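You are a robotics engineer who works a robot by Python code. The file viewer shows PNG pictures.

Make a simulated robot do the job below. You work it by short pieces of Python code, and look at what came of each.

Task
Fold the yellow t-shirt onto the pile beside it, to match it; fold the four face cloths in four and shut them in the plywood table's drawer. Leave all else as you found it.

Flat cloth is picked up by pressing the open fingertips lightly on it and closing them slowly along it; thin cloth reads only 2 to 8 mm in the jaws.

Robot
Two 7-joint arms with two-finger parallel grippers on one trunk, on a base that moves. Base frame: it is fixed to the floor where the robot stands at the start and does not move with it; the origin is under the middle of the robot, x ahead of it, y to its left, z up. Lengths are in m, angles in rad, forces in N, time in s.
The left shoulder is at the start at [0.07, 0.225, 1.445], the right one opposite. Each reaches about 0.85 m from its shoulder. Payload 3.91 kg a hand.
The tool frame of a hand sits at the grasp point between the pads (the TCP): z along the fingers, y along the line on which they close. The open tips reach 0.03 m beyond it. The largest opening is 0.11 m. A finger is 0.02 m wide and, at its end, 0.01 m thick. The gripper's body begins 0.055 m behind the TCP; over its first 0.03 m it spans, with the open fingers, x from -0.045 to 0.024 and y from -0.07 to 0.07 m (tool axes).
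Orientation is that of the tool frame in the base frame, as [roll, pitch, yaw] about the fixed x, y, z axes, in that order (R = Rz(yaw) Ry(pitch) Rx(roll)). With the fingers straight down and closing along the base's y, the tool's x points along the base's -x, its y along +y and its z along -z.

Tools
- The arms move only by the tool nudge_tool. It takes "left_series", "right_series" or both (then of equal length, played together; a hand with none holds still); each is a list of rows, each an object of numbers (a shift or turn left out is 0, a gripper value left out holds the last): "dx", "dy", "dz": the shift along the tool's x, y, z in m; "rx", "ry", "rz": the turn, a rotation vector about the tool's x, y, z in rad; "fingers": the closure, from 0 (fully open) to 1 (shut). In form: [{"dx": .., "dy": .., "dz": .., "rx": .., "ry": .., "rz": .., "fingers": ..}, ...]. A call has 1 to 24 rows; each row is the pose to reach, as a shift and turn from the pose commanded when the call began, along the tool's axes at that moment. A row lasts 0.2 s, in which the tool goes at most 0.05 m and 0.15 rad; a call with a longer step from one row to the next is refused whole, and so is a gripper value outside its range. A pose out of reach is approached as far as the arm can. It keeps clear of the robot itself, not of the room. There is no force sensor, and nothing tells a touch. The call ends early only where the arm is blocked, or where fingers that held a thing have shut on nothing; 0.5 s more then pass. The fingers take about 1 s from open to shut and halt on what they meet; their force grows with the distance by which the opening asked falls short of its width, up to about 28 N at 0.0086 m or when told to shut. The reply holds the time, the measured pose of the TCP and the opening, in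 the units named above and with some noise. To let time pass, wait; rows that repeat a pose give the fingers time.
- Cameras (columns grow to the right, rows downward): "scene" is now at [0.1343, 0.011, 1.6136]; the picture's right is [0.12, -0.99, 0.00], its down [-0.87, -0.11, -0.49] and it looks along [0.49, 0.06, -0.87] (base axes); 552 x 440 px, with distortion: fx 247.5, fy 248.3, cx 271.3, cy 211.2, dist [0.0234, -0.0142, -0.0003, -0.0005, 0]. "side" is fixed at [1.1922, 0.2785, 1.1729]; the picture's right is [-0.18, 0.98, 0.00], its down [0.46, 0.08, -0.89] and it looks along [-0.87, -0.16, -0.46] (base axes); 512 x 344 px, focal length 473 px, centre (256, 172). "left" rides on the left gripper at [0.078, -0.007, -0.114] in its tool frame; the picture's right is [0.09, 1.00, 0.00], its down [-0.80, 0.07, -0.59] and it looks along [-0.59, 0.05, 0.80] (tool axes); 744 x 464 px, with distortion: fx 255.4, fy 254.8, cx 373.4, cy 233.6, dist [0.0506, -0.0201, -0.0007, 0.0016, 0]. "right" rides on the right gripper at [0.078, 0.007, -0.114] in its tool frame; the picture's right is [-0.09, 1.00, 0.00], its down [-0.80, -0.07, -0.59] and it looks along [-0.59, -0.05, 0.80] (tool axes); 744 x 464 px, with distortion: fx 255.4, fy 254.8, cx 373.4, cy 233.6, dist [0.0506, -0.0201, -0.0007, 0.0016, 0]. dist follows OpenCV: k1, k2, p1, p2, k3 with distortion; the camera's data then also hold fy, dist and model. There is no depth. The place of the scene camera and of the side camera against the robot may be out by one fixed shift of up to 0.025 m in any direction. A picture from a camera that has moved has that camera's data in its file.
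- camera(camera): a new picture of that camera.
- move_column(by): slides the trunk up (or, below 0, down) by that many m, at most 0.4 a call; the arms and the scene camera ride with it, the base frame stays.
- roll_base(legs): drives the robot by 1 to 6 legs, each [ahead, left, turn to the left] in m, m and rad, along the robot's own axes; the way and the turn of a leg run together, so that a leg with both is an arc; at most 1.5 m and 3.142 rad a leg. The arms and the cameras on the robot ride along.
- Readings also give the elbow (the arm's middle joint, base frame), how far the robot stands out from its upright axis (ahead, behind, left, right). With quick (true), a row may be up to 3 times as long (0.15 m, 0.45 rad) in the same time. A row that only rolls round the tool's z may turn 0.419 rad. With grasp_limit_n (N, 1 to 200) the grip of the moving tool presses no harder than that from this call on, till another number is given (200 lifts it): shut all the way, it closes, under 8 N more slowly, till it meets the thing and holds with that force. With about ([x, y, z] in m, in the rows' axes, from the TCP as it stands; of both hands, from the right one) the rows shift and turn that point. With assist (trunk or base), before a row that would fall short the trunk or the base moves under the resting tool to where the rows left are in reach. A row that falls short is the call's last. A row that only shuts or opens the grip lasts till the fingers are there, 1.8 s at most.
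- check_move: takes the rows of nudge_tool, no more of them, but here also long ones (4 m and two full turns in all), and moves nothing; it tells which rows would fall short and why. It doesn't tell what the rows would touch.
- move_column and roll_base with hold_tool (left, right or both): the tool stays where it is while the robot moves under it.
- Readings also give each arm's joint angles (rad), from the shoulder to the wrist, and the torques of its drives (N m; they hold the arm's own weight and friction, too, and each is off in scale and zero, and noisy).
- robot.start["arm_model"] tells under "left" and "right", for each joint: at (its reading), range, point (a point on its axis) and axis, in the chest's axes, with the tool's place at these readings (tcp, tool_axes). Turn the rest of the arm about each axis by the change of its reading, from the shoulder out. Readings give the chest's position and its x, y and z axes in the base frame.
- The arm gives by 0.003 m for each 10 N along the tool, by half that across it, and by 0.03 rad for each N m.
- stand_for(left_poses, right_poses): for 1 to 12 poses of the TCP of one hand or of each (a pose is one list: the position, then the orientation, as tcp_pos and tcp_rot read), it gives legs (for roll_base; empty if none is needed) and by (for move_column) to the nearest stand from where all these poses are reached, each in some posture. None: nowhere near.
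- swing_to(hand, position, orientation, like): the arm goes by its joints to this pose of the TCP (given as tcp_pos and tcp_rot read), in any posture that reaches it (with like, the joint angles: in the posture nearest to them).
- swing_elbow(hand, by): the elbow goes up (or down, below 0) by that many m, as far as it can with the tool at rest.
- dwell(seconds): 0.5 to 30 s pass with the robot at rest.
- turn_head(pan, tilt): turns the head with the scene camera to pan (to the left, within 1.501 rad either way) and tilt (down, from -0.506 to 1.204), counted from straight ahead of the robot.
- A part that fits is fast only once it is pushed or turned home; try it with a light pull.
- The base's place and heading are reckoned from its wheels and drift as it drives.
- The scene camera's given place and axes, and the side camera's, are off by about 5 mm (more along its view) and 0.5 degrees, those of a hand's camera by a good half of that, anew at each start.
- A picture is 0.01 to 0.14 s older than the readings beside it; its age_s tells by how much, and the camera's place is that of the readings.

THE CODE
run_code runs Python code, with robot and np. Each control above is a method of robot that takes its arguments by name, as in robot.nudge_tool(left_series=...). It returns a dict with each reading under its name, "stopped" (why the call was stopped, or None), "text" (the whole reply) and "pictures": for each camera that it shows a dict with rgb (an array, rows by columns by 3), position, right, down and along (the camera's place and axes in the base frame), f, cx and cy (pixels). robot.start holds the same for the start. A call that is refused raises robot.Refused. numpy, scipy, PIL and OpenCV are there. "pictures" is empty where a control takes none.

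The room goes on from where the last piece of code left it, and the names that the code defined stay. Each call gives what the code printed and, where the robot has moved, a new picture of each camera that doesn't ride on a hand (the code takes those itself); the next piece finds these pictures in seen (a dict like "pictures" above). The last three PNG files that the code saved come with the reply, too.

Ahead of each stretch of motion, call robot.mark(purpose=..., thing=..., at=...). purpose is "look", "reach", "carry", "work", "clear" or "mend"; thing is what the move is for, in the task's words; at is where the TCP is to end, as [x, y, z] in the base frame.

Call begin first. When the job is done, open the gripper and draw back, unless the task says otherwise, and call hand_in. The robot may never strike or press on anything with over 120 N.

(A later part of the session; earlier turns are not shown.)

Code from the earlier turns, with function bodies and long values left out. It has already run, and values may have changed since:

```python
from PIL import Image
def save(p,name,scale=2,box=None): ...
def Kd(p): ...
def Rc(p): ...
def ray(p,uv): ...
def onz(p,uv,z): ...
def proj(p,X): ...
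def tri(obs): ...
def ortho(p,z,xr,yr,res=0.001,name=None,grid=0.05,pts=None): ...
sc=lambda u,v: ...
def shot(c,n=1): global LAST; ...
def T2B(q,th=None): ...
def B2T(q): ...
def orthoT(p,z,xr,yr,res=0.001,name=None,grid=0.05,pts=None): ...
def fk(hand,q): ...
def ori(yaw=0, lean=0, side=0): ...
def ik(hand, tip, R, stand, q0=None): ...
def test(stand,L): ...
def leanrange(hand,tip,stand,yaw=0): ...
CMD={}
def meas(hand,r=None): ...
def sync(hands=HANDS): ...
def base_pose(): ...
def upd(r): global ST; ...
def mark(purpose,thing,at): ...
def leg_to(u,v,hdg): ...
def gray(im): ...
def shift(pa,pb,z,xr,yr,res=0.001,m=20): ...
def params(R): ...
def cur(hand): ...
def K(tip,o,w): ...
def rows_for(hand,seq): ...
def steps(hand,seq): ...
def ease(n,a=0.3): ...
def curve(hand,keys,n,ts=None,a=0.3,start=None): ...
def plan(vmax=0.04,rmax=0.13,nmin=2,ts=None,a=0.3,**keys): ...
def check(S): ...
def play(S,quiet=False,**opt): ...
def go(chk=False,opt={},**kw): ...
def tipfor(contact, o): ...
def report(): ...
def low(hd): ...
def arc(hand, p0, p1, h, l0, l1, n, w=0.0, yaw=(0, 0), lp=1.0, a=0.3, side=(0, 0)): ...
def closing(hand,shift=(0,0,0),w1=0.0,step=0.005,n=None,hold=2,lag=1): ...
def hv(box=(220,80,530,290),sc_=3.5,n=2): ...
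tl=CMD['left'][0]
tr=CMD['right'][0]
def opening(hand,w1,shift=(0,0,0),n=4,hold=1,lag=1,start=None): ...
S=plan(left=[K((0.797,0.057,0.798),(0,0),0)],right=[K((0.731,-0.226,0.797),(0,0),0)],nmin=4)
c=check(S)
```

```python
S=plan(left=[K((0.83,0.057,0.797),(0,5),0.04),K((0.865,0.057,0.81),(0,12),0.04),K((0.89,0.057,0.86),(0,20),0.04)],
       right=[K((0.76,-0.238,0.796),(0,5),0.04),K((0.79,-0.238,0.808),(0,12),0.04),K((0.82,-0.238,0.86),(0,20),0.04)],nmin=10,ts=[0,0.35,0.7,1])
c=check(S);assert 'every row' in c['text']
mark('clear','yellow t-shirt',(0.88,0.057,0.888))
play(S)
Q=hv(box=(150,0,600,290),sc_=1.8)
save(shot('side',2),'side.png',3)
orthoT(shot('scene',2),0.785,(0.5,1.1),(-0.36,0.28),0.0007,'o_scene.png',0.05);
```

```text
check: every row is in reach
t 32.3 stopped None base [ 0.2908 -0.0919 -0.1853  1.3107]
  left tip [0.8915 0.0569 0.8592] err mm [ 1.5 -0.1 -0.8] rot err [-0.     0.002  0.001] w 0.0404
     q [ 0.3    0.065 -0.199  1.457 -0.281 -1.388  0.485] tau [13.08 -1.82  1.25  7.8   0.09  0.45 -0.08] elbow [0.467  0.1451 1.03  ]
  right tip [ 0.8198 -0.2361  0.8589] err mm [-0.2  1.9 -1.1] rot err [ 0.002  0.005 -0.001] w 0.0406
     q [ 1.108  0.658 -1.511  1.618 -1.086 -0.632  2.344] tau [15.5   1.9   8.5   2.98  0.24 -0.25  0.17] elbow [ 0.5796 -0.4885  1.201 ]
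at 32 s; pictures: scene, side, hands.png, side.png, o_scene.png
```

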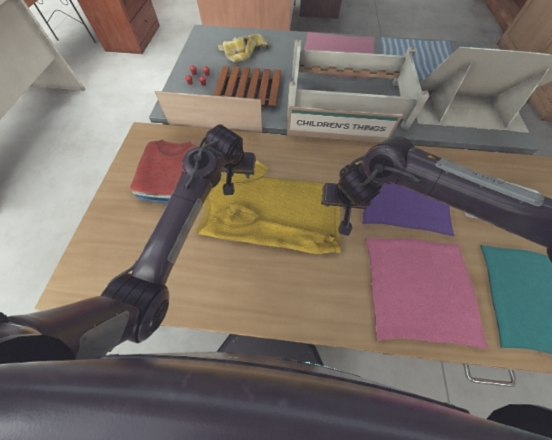

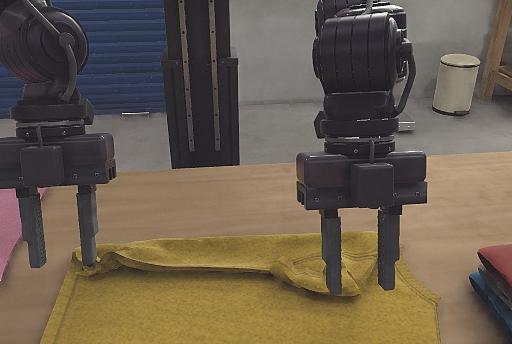

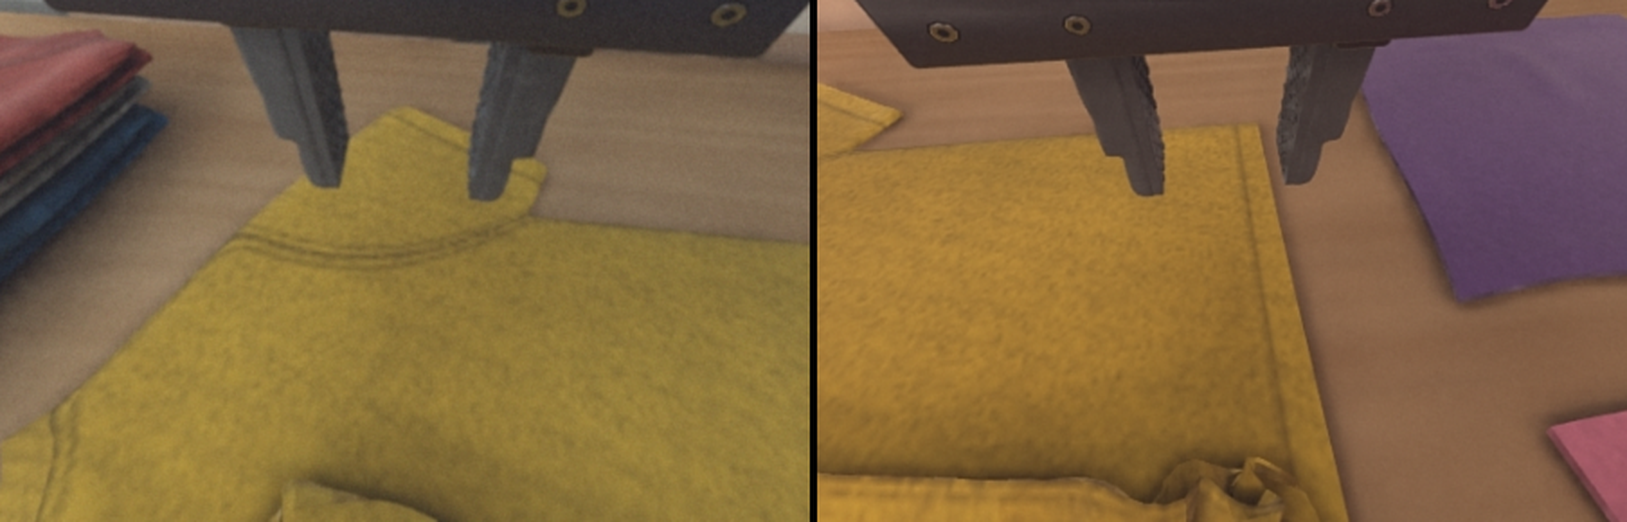

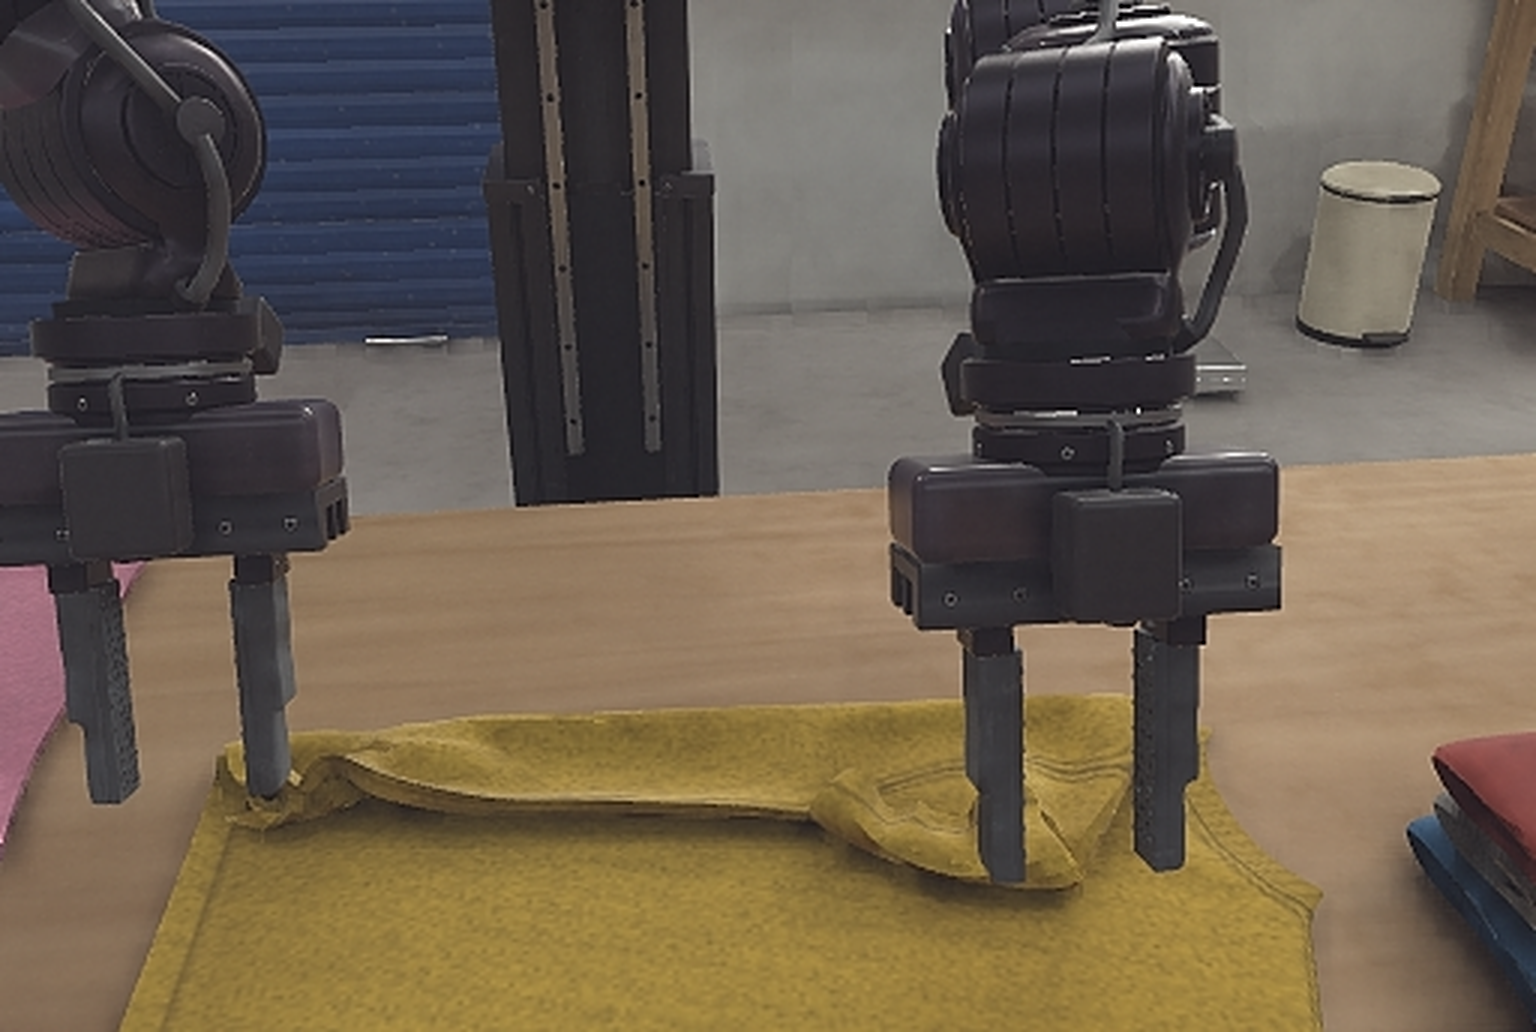

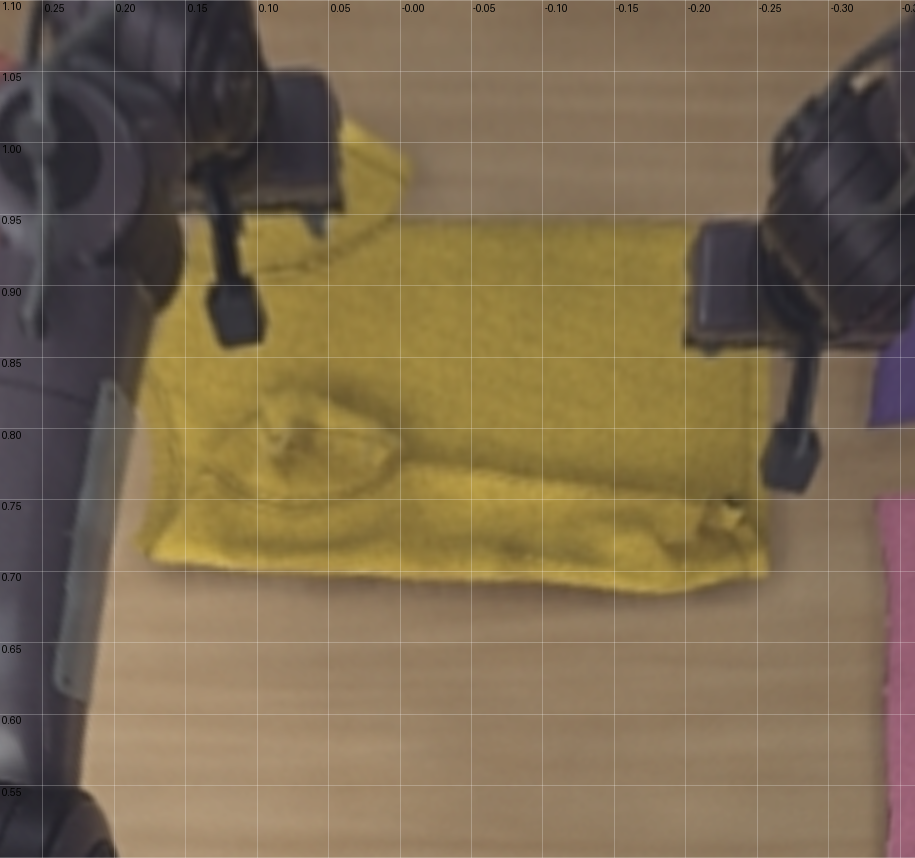

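```python
S=plan(left=[K((0.80,0.10,0.852),(-18,14),0.04),K((0.738,0.127,0.822),(-34,8),0.04)],nmin=6)
c=check(S);assert 'every row' in c['text']
mark('mend','yellow t-shirt',(0.735,0.129,0.852))
play(S)
Q=hv(box=(150,0,600,290),sc_=1.8)
Ps=shot('side',3);save(Ps,'side.png',6,(250,190,460,330))
orthoT(Q['left'],0.788,(0.64,0.86),(-0.02,0.24),0.0003,'a.png',0.02);
```

```text
check: every row is in reach
t 34.2 stopped None base [ 0.2908 -0.0919 -0.1853  1.3107]
  left tip [0.7397 0.127  0.8209] err mm [ 1.7  0.  -1.1] rot err [-0.003  0.002 -0.001] w 0.0404
     q [-0.012 -0.157  0.312  1.749 -0.803 -1.614 -0.112] tau [ 8.73 -0.82 -1.45  7.11 -0.05  0.15 -0.06] elbow [0.3746 0.0899 1.013 ]
  right tip [ 0.8201 -0.2363  0.8589] err mm [ 0.1  1.7 -1.1] rot err [ 0.002  0.005 -0.001] w 0.0406
     q [ 1.108  0.656 -1.511  1.613 -1.084 -0.63   2.342] tau [15.48  1.23  7.68  2.87  0.34 -0.28  0.16] elbow [ 0.5799 -0.4876  1.2   ]
at 34 s; pictures: scene, side, hands.png, side.png, a.png
```

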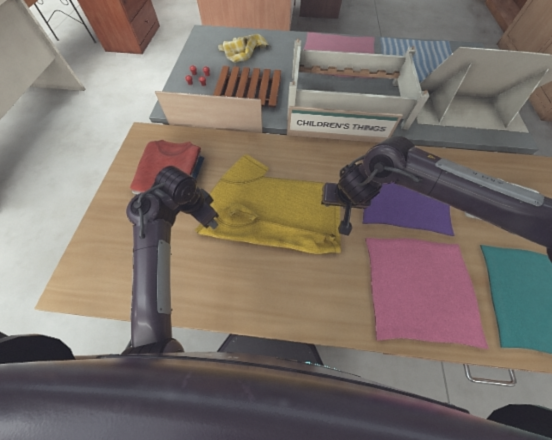

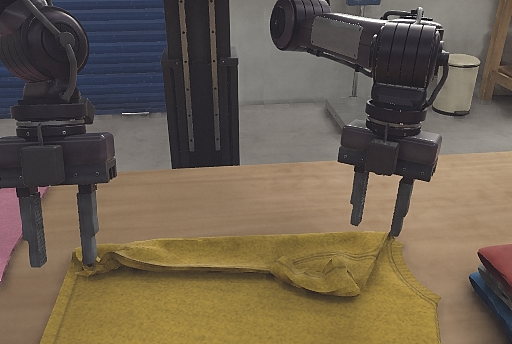

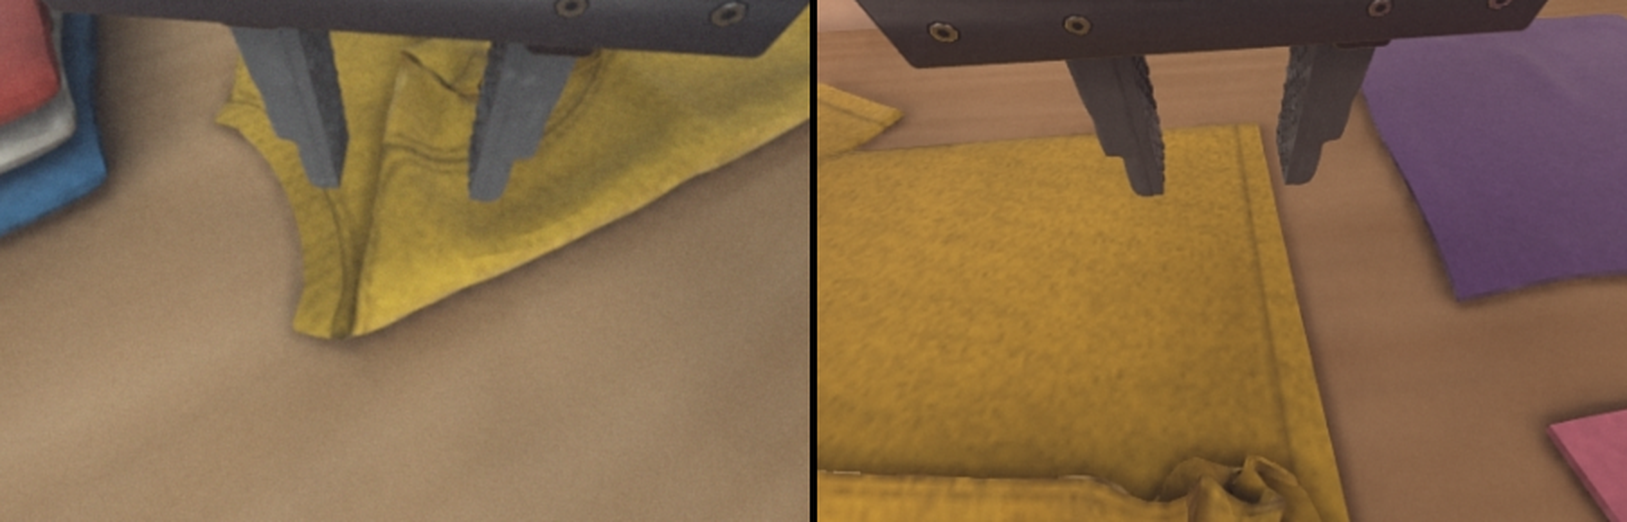

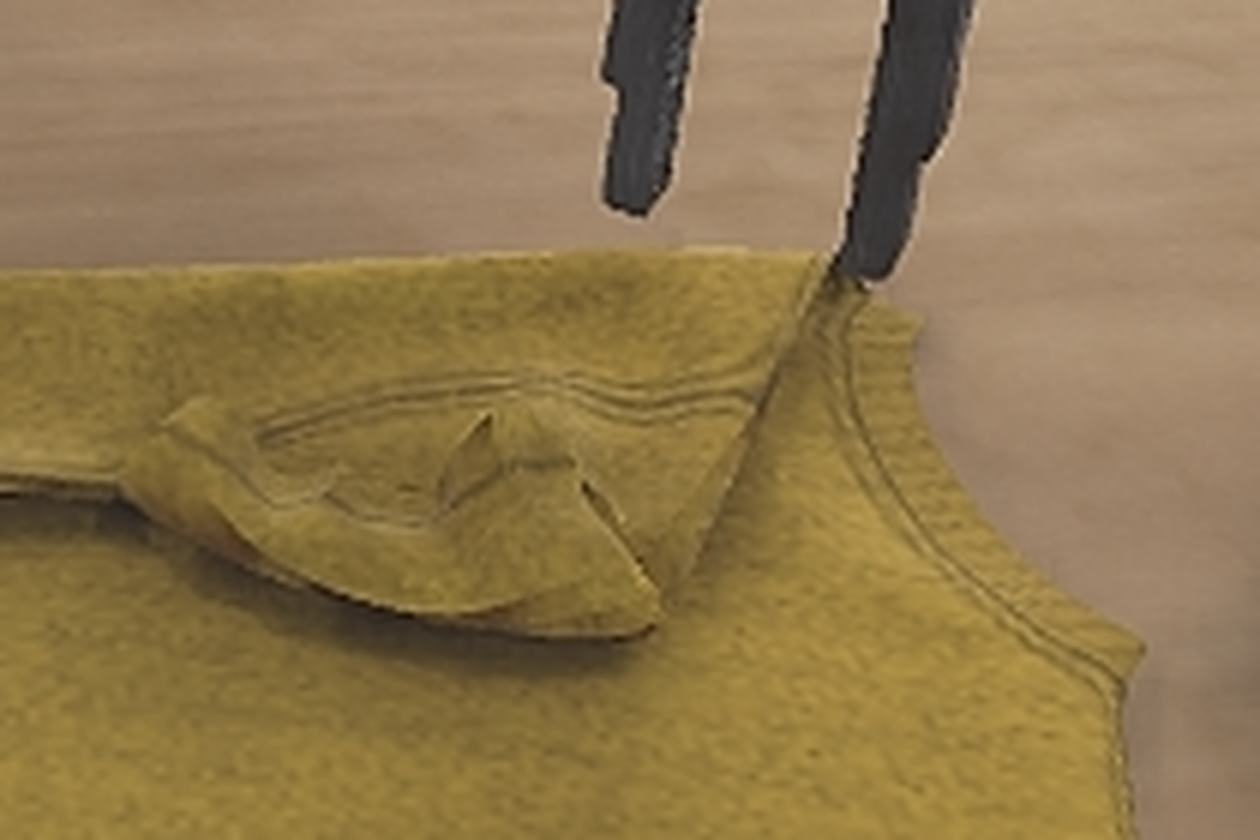

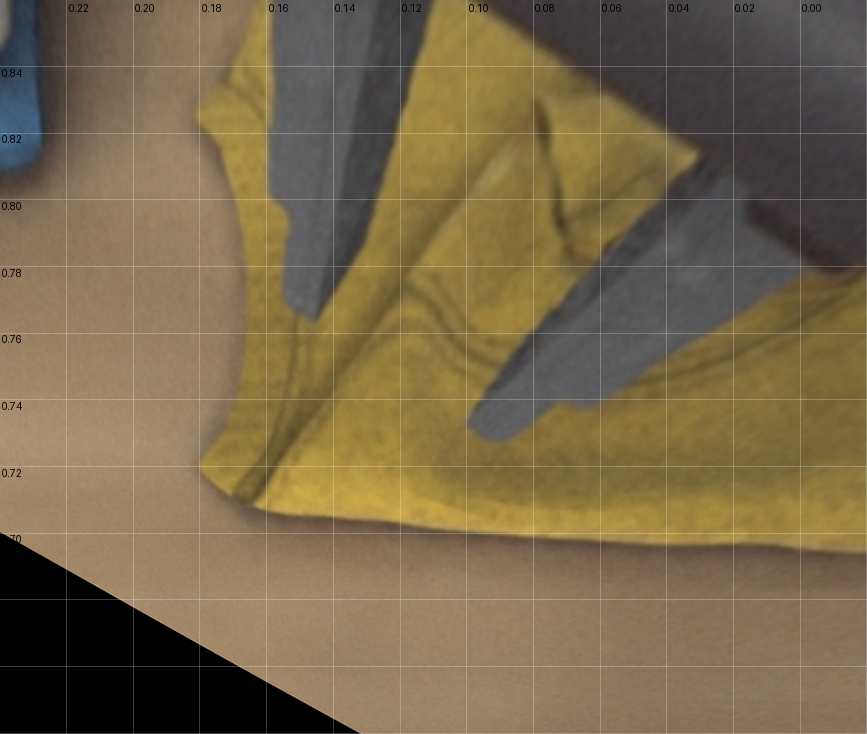

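```python
o=(-34,5,-3)
S=plan(left=[K((0.7575,0.1185,0.795),o,0.031),K((0.7585,0.118,0.7845),o,0.031)],nmin=6,a=0.45)
mark('mend','yellow t-shirt',(0.751,0.107,0.815))
play(S)
Q=hv(sc_=2.6);Image.open('hands.png').save('a.png')
nrm=np.array([np.sin(np.radians(34)),np.cos(np.radians(34)),0])
play(dict(left=closing('left',-0.013*nrm)))
Q=hv(sc_=2.6)
Ps=shot('side',2);save(Ps,'side.png',6,(250,190,460,330))
```

```text
t 35.7 stopped None base [ 0.2908 -0.0919 -0.1853  1.3108]
  left tip [0.7604 0.1181 0.7842] err mm [ 1.9  0.1 -0.3] rot err [-0.     0.     0.002] w 0.0313
     q [ 0.084 -0.077  0.241  1.524 -0.74  -1.56  -0.084] tau [ 8.81 -0.45 -1.07  7.2  -0.1   0.24 -0.04] elbow [0.4042 0.1125 1.014 ]
  right tip [ 0.8198 -0.2364  0.8591] err mm [-0.2  1.6 -0.9] rot err [ 0.001  0.003 -0.001] w 0.0406
     q [ 1.108  0.656 -1.511  1.614 -1.084 -0.632  2.342] tau [15.54  0.79  7.95  2.17  0.4  -0.14  0.12] elbow [ 0.5796 -0.4885  1.201 ]
t 37.8 stopped None base [ 0.2908 -0.0919 -0.1853  1.3108]
  left tip [0.7528 0.1069 0.7845] err mm [ 1.6 -0.3  0. ] rot err [0.002 0.    0.002] w 0.0032
     q [ 0.054 -0.082  0.208  1.555 -0.733 -1.564 -0.061] tau [ 8.04 -0.93 -0.86  6.49 -0.18  0.08 -0.06] elbow [0.3951 0.1099 1.013 ]
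  right tip [ 0.8199 -0.2362  0.859 ] err mm [-0.1  1.8 -1. ] rot err [ 0.002  0.005 -0.001] w 0.0406
     q [ 1.108  0.656 -1.511  1.614 -1.086 -0.63   2.342] tau [15.56  1.29  7.73  3.    0.35 -0.18  0.13] elbow [ 0.5799 -0.4876  1.2   ]
at 38 s; pictures: scene, side, a.png, hands.png, side.png
```

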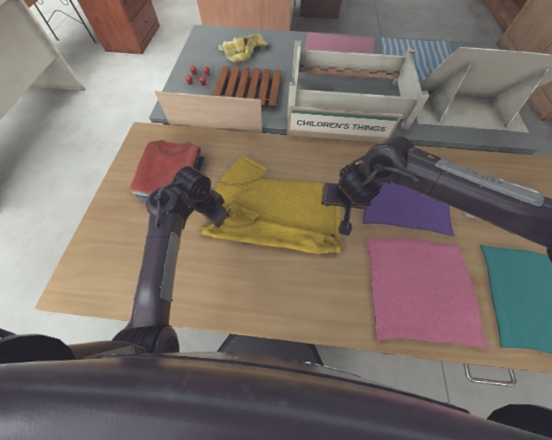

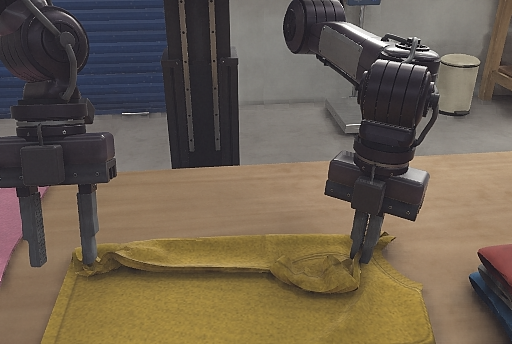

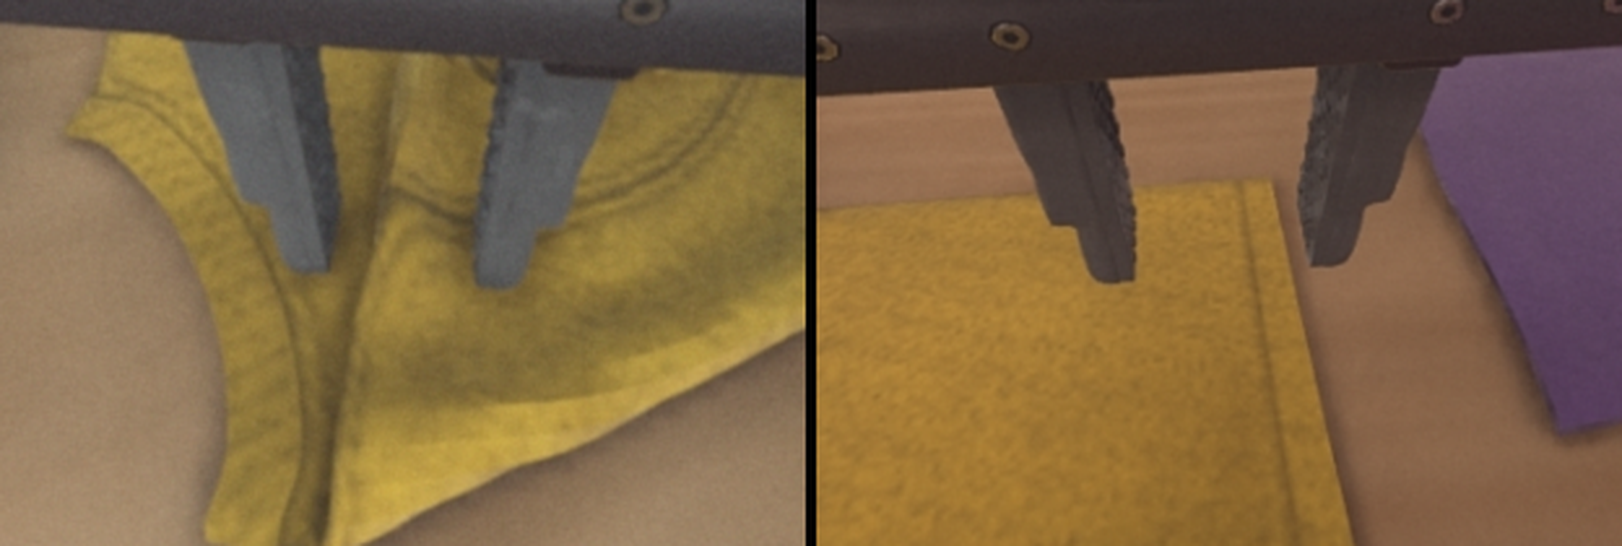

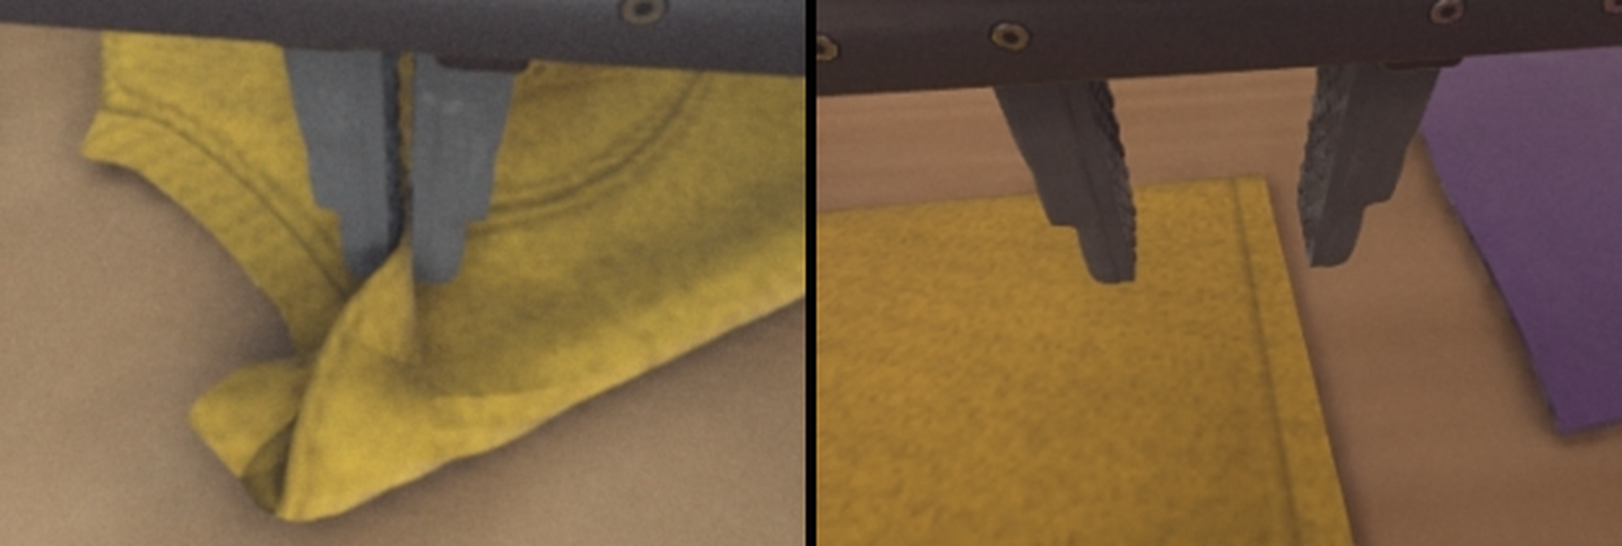

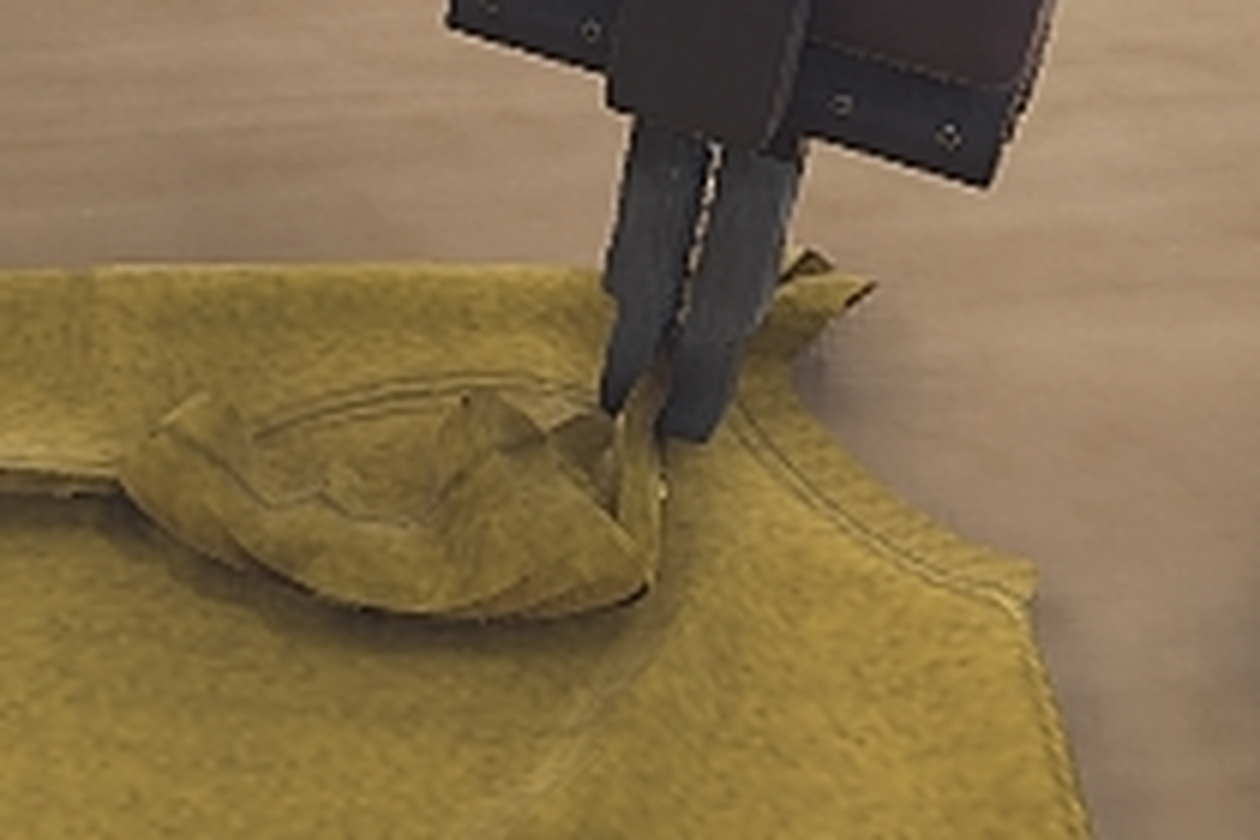

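```python
S=dict(left=opening('left',0.034,0.015*nrm,n=6,hold=1))
play(S)
Q=hv(sc_=2.6)
Ps=shot('side',2);save(Ps,'side.png',6,(250,190,460,330))
orthoT(Q['left'],0.786,(0.64,0.86),(-0.02,0.24),0.0003,'a.png',0.02);
```

```text
t 40.0 stopped None base [ 0.2908 -0.0919 -0.1853  1.3108]
  left tip [0.7614 0.1192 0.7838] err mm [ 1.8 -0.4 -0.7] rot err [-0.004  0.003  0.001] w 0.0337
     q [ 0.091 -0.079  0.25   1.517 -0.74  -1.562 -0.091] tau [ 9.72  0.39 -0.42  6.82 -0.1   0.25 -0.09] elbow [0.4061 0.1119 1.014 ]
  right tip [ 0.8198 -0.2364  0.859 ] err mm [-0.2  1.6 -1. ] rot err [ 0.002  0.005 -0.001] w 0.0406
     q [ 1.108  0.656 -1.511  1.614 -1.084 -0.63   2.342] tau [15.51  1.34  7.97  2.36  0.31 -0.18  0.1 ] elbow [ 0.5799 -0.4876  1.201 ]
at 40 s; pictures: scene, side, hands.png, side.png, a.png
```

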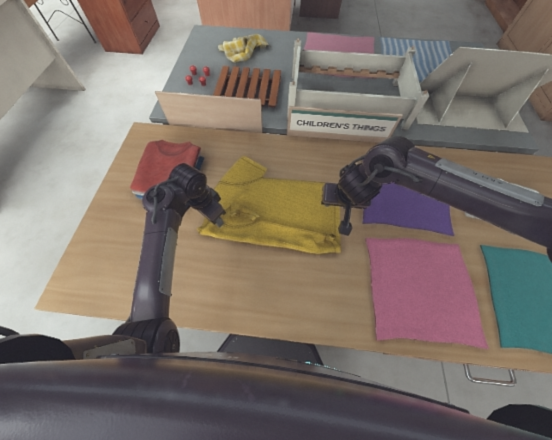

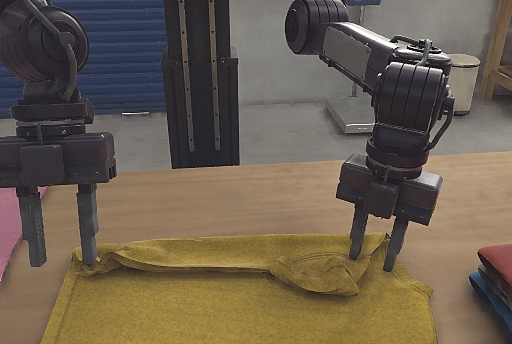

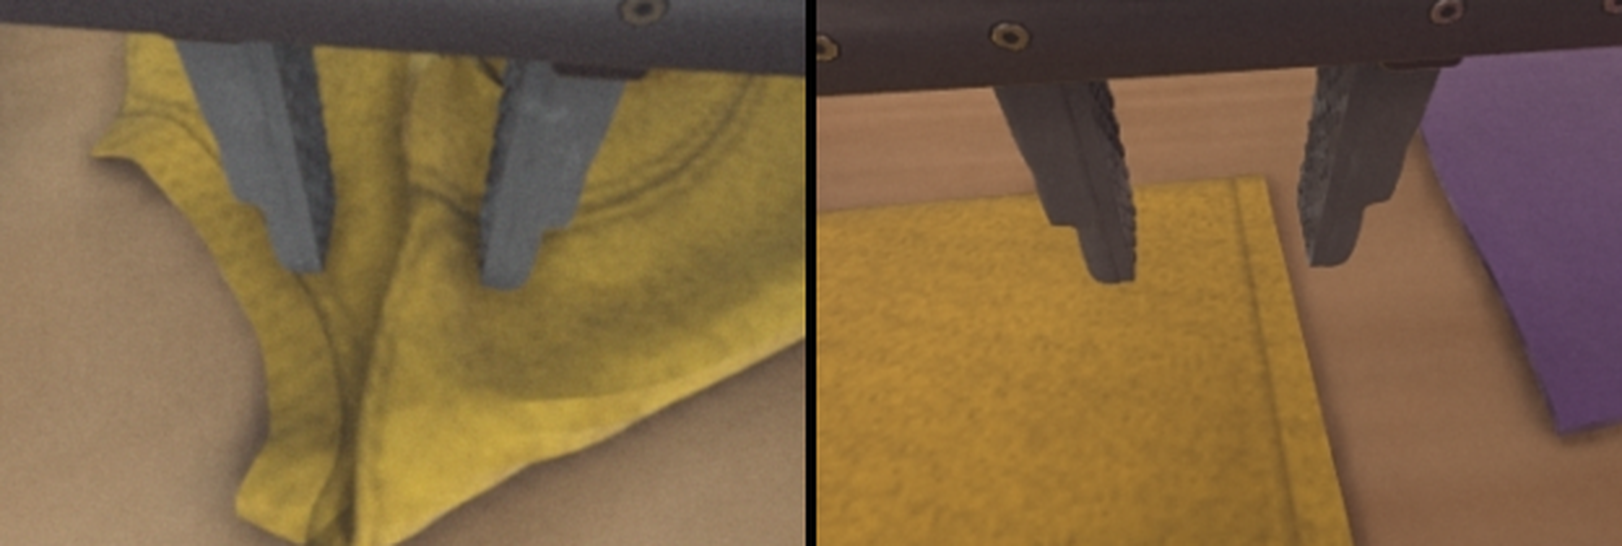

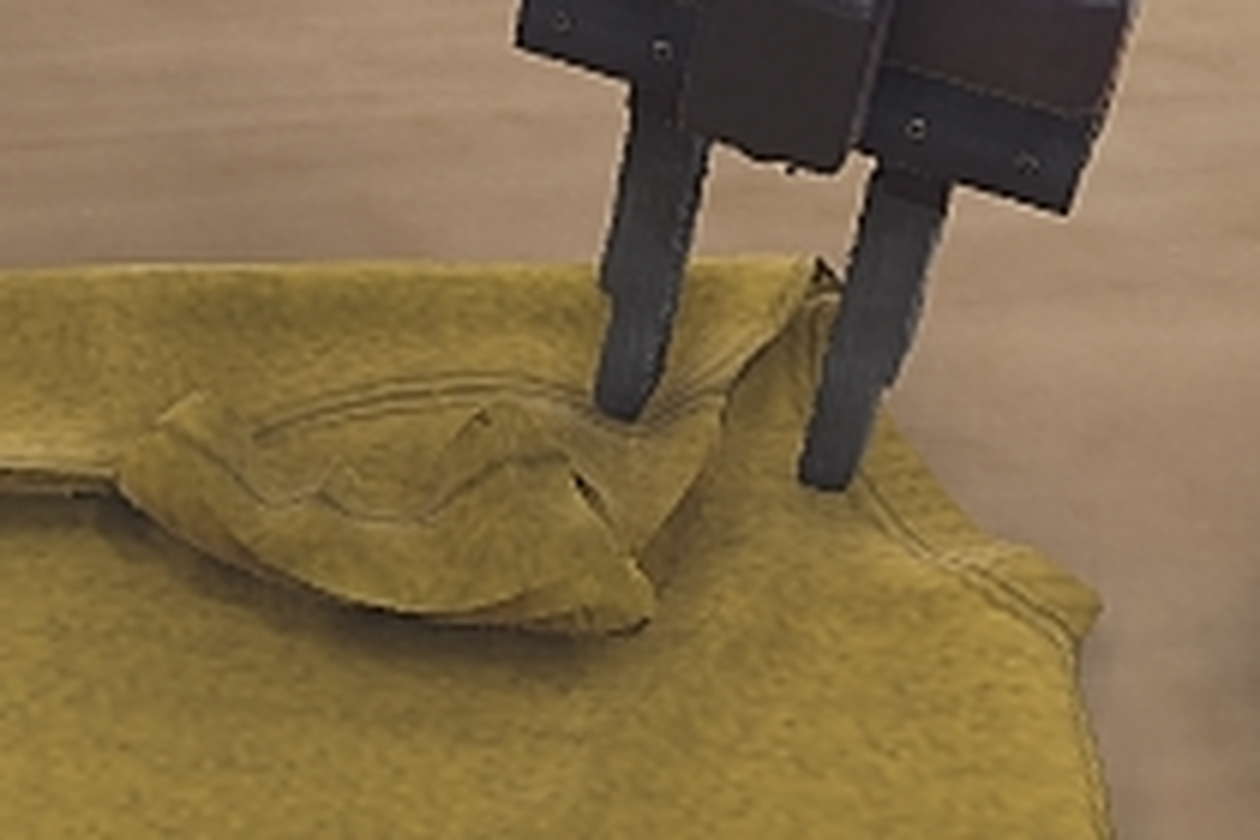

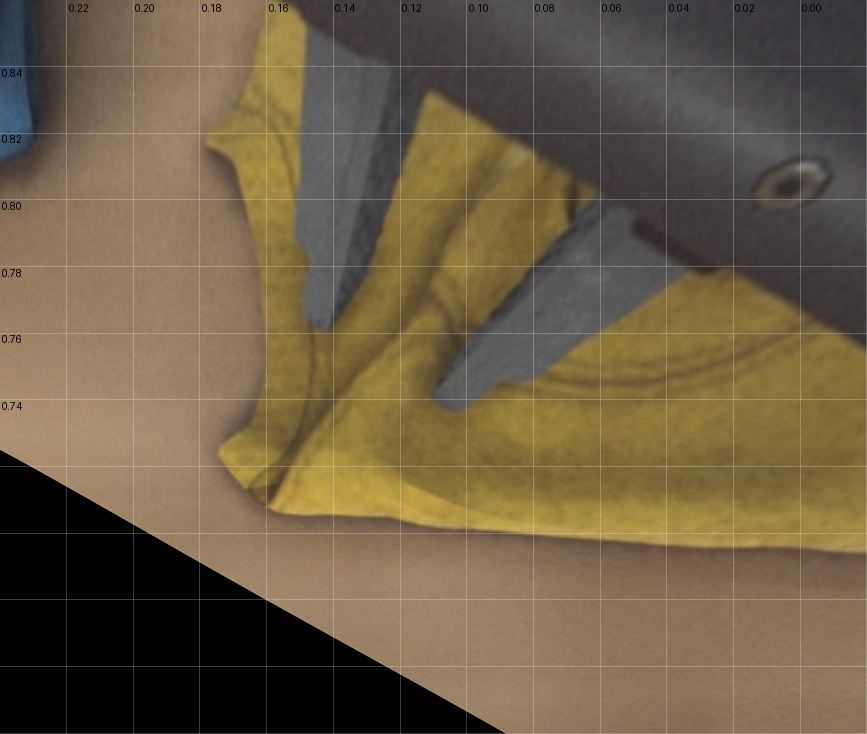

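```python
o=(-34,3,2)
S=plan(left=[K((0.759,0.118,0.7885),o,0.034)],nmin=2)
c0=S['left'][-1].copy()
sv=CMD['left'];CMD['left']=(c0[:3],ori(*c0[3:6]),0.034);cl=closing('left',-0.014*nrm);CMD['left']=sv
S['left']+=cl
play(S)
Q=hv(sc_=2.6)
Ps=shot('side',2);save(Ps,'side.png',6,(250,190,460,330))
```

```text
t 43.0 stopped None base [ 0.2908 -0.0919 -0.1853  1.3107]
  left tip [0.7527 0.1066 0.788 ] err mm [ 1.6  0.2 -0.5] rot err [ 0.004 -0.001 -0.003] w 0.0027
     q [ 0.031  0.012  0.056  1.592 -0.672 -1.552  0.026] tau [ 8.65 -0.94  0.43  7.65 -0.12  0.12 -0.07] elbow [0.3891 0.1357 1.012 ]
  right tip [ 0.82   -0.2362  0.859 ] err mm [-0.   1.8 -1. ] rot err [ 0.002  0.005 -0.001] w 0.0406
     q [ 1.108  0.656 -1.511  1.614 -1.086 -0.63   2.342] tau [15.77  1.35  7.31  2.61  0.33 -0.19  0.15] elbow [ 0.5799 -0.4876  1.2   ]
at 43 s; pictures: scene, side, hands.png, side.png
```

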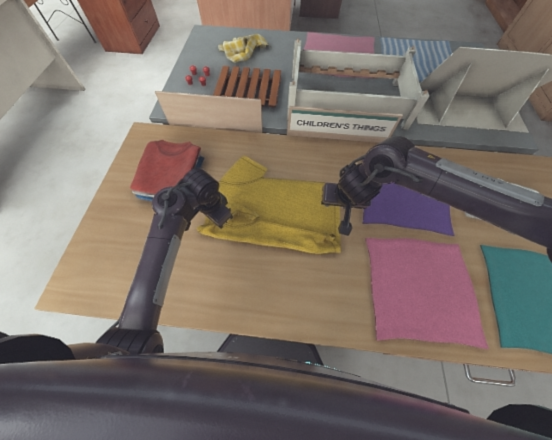

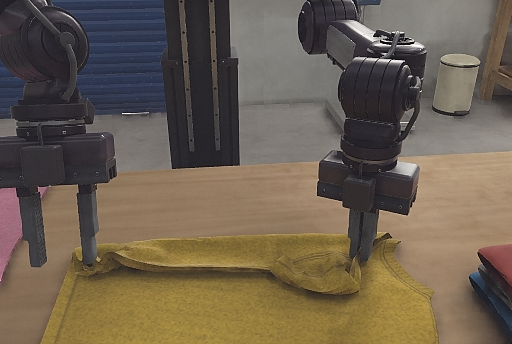

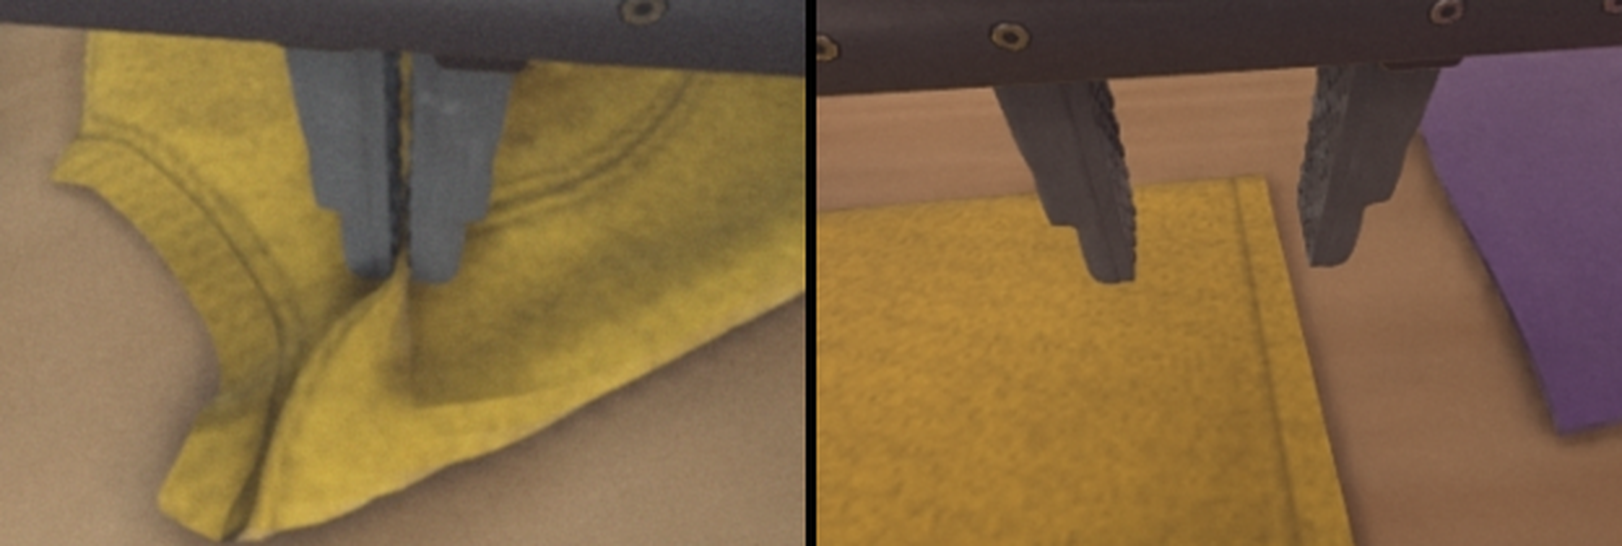

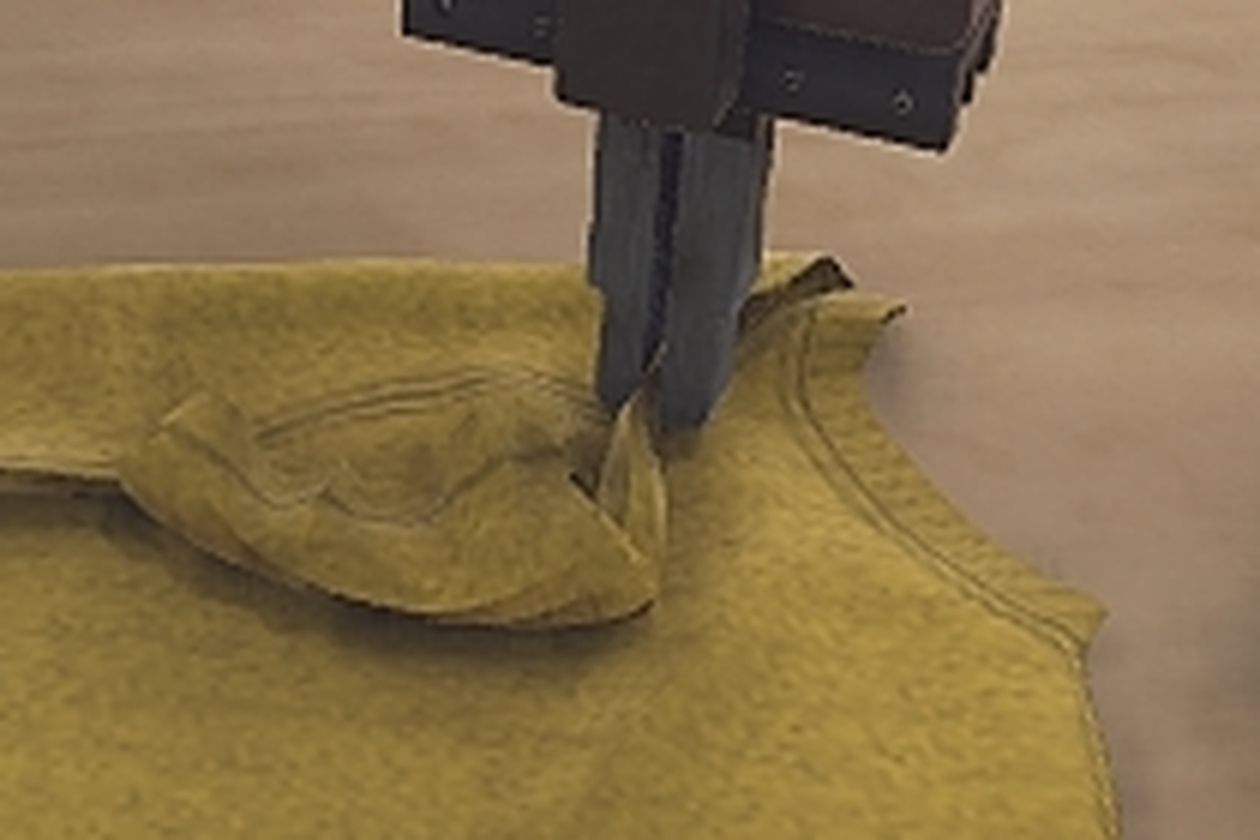

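```python
S=plan(left=[K((0.742,0.109,0.803),(-31,5,0),0),K((0.718,0.114,0.806),(-28,8,0),0),K((0.705,0.116,0.796),(-27,8,0),0)],nmin=9)
c=check(S);assert 'every row' in c['text']
mark('mend','yellow t-shirt',(0.701,0.118,0.826))
play(S)
Q=hv(box=(150,0,600,290),sc_=1.8)
Ps=shot('side',2);save(Ps,'side.png',3)
orthoT(Q['left'],0.786,(0.62,0.86),(-0.06,0.24),0.0003,'a.png',0.02);
```

```text
check: every row is in reach
t 45.2 stopped None base [ 0.2908 -0.0919 -0.1853  1.3108]
  left tip [0.7064 0.1165 0.7949] err mm [ 1.4  0.5 -1.1] rot err [-0.002 -0.001 -0.002] w 0.0027
     q [-0.164 -0.079  0.194  1.805 -0.695 -1.499  0.023] tau [ 6.51 -1.1  -0.13  7.69 -0.16  0.18 -0.1 ] elbow [0.3299 0.1114 1.012 ]
  right tip [ 0.8199 -0.2362  0.859 ] err mm [-0.1  1.8 -1. ] rot err [ 0.002  0.005 -0.001] w 0.0406
     q [ 1.108  0.656 -1.511  1.613 -1.084 -0.63   2.342] tau [15.91  0.97  7.88  2.44  0.26 -0.19  0.09] elbow [ 0.5799 -0.4876  1.2   ]
at 45 s; pictures: scene, side, hands.png, side.png, a.png
```

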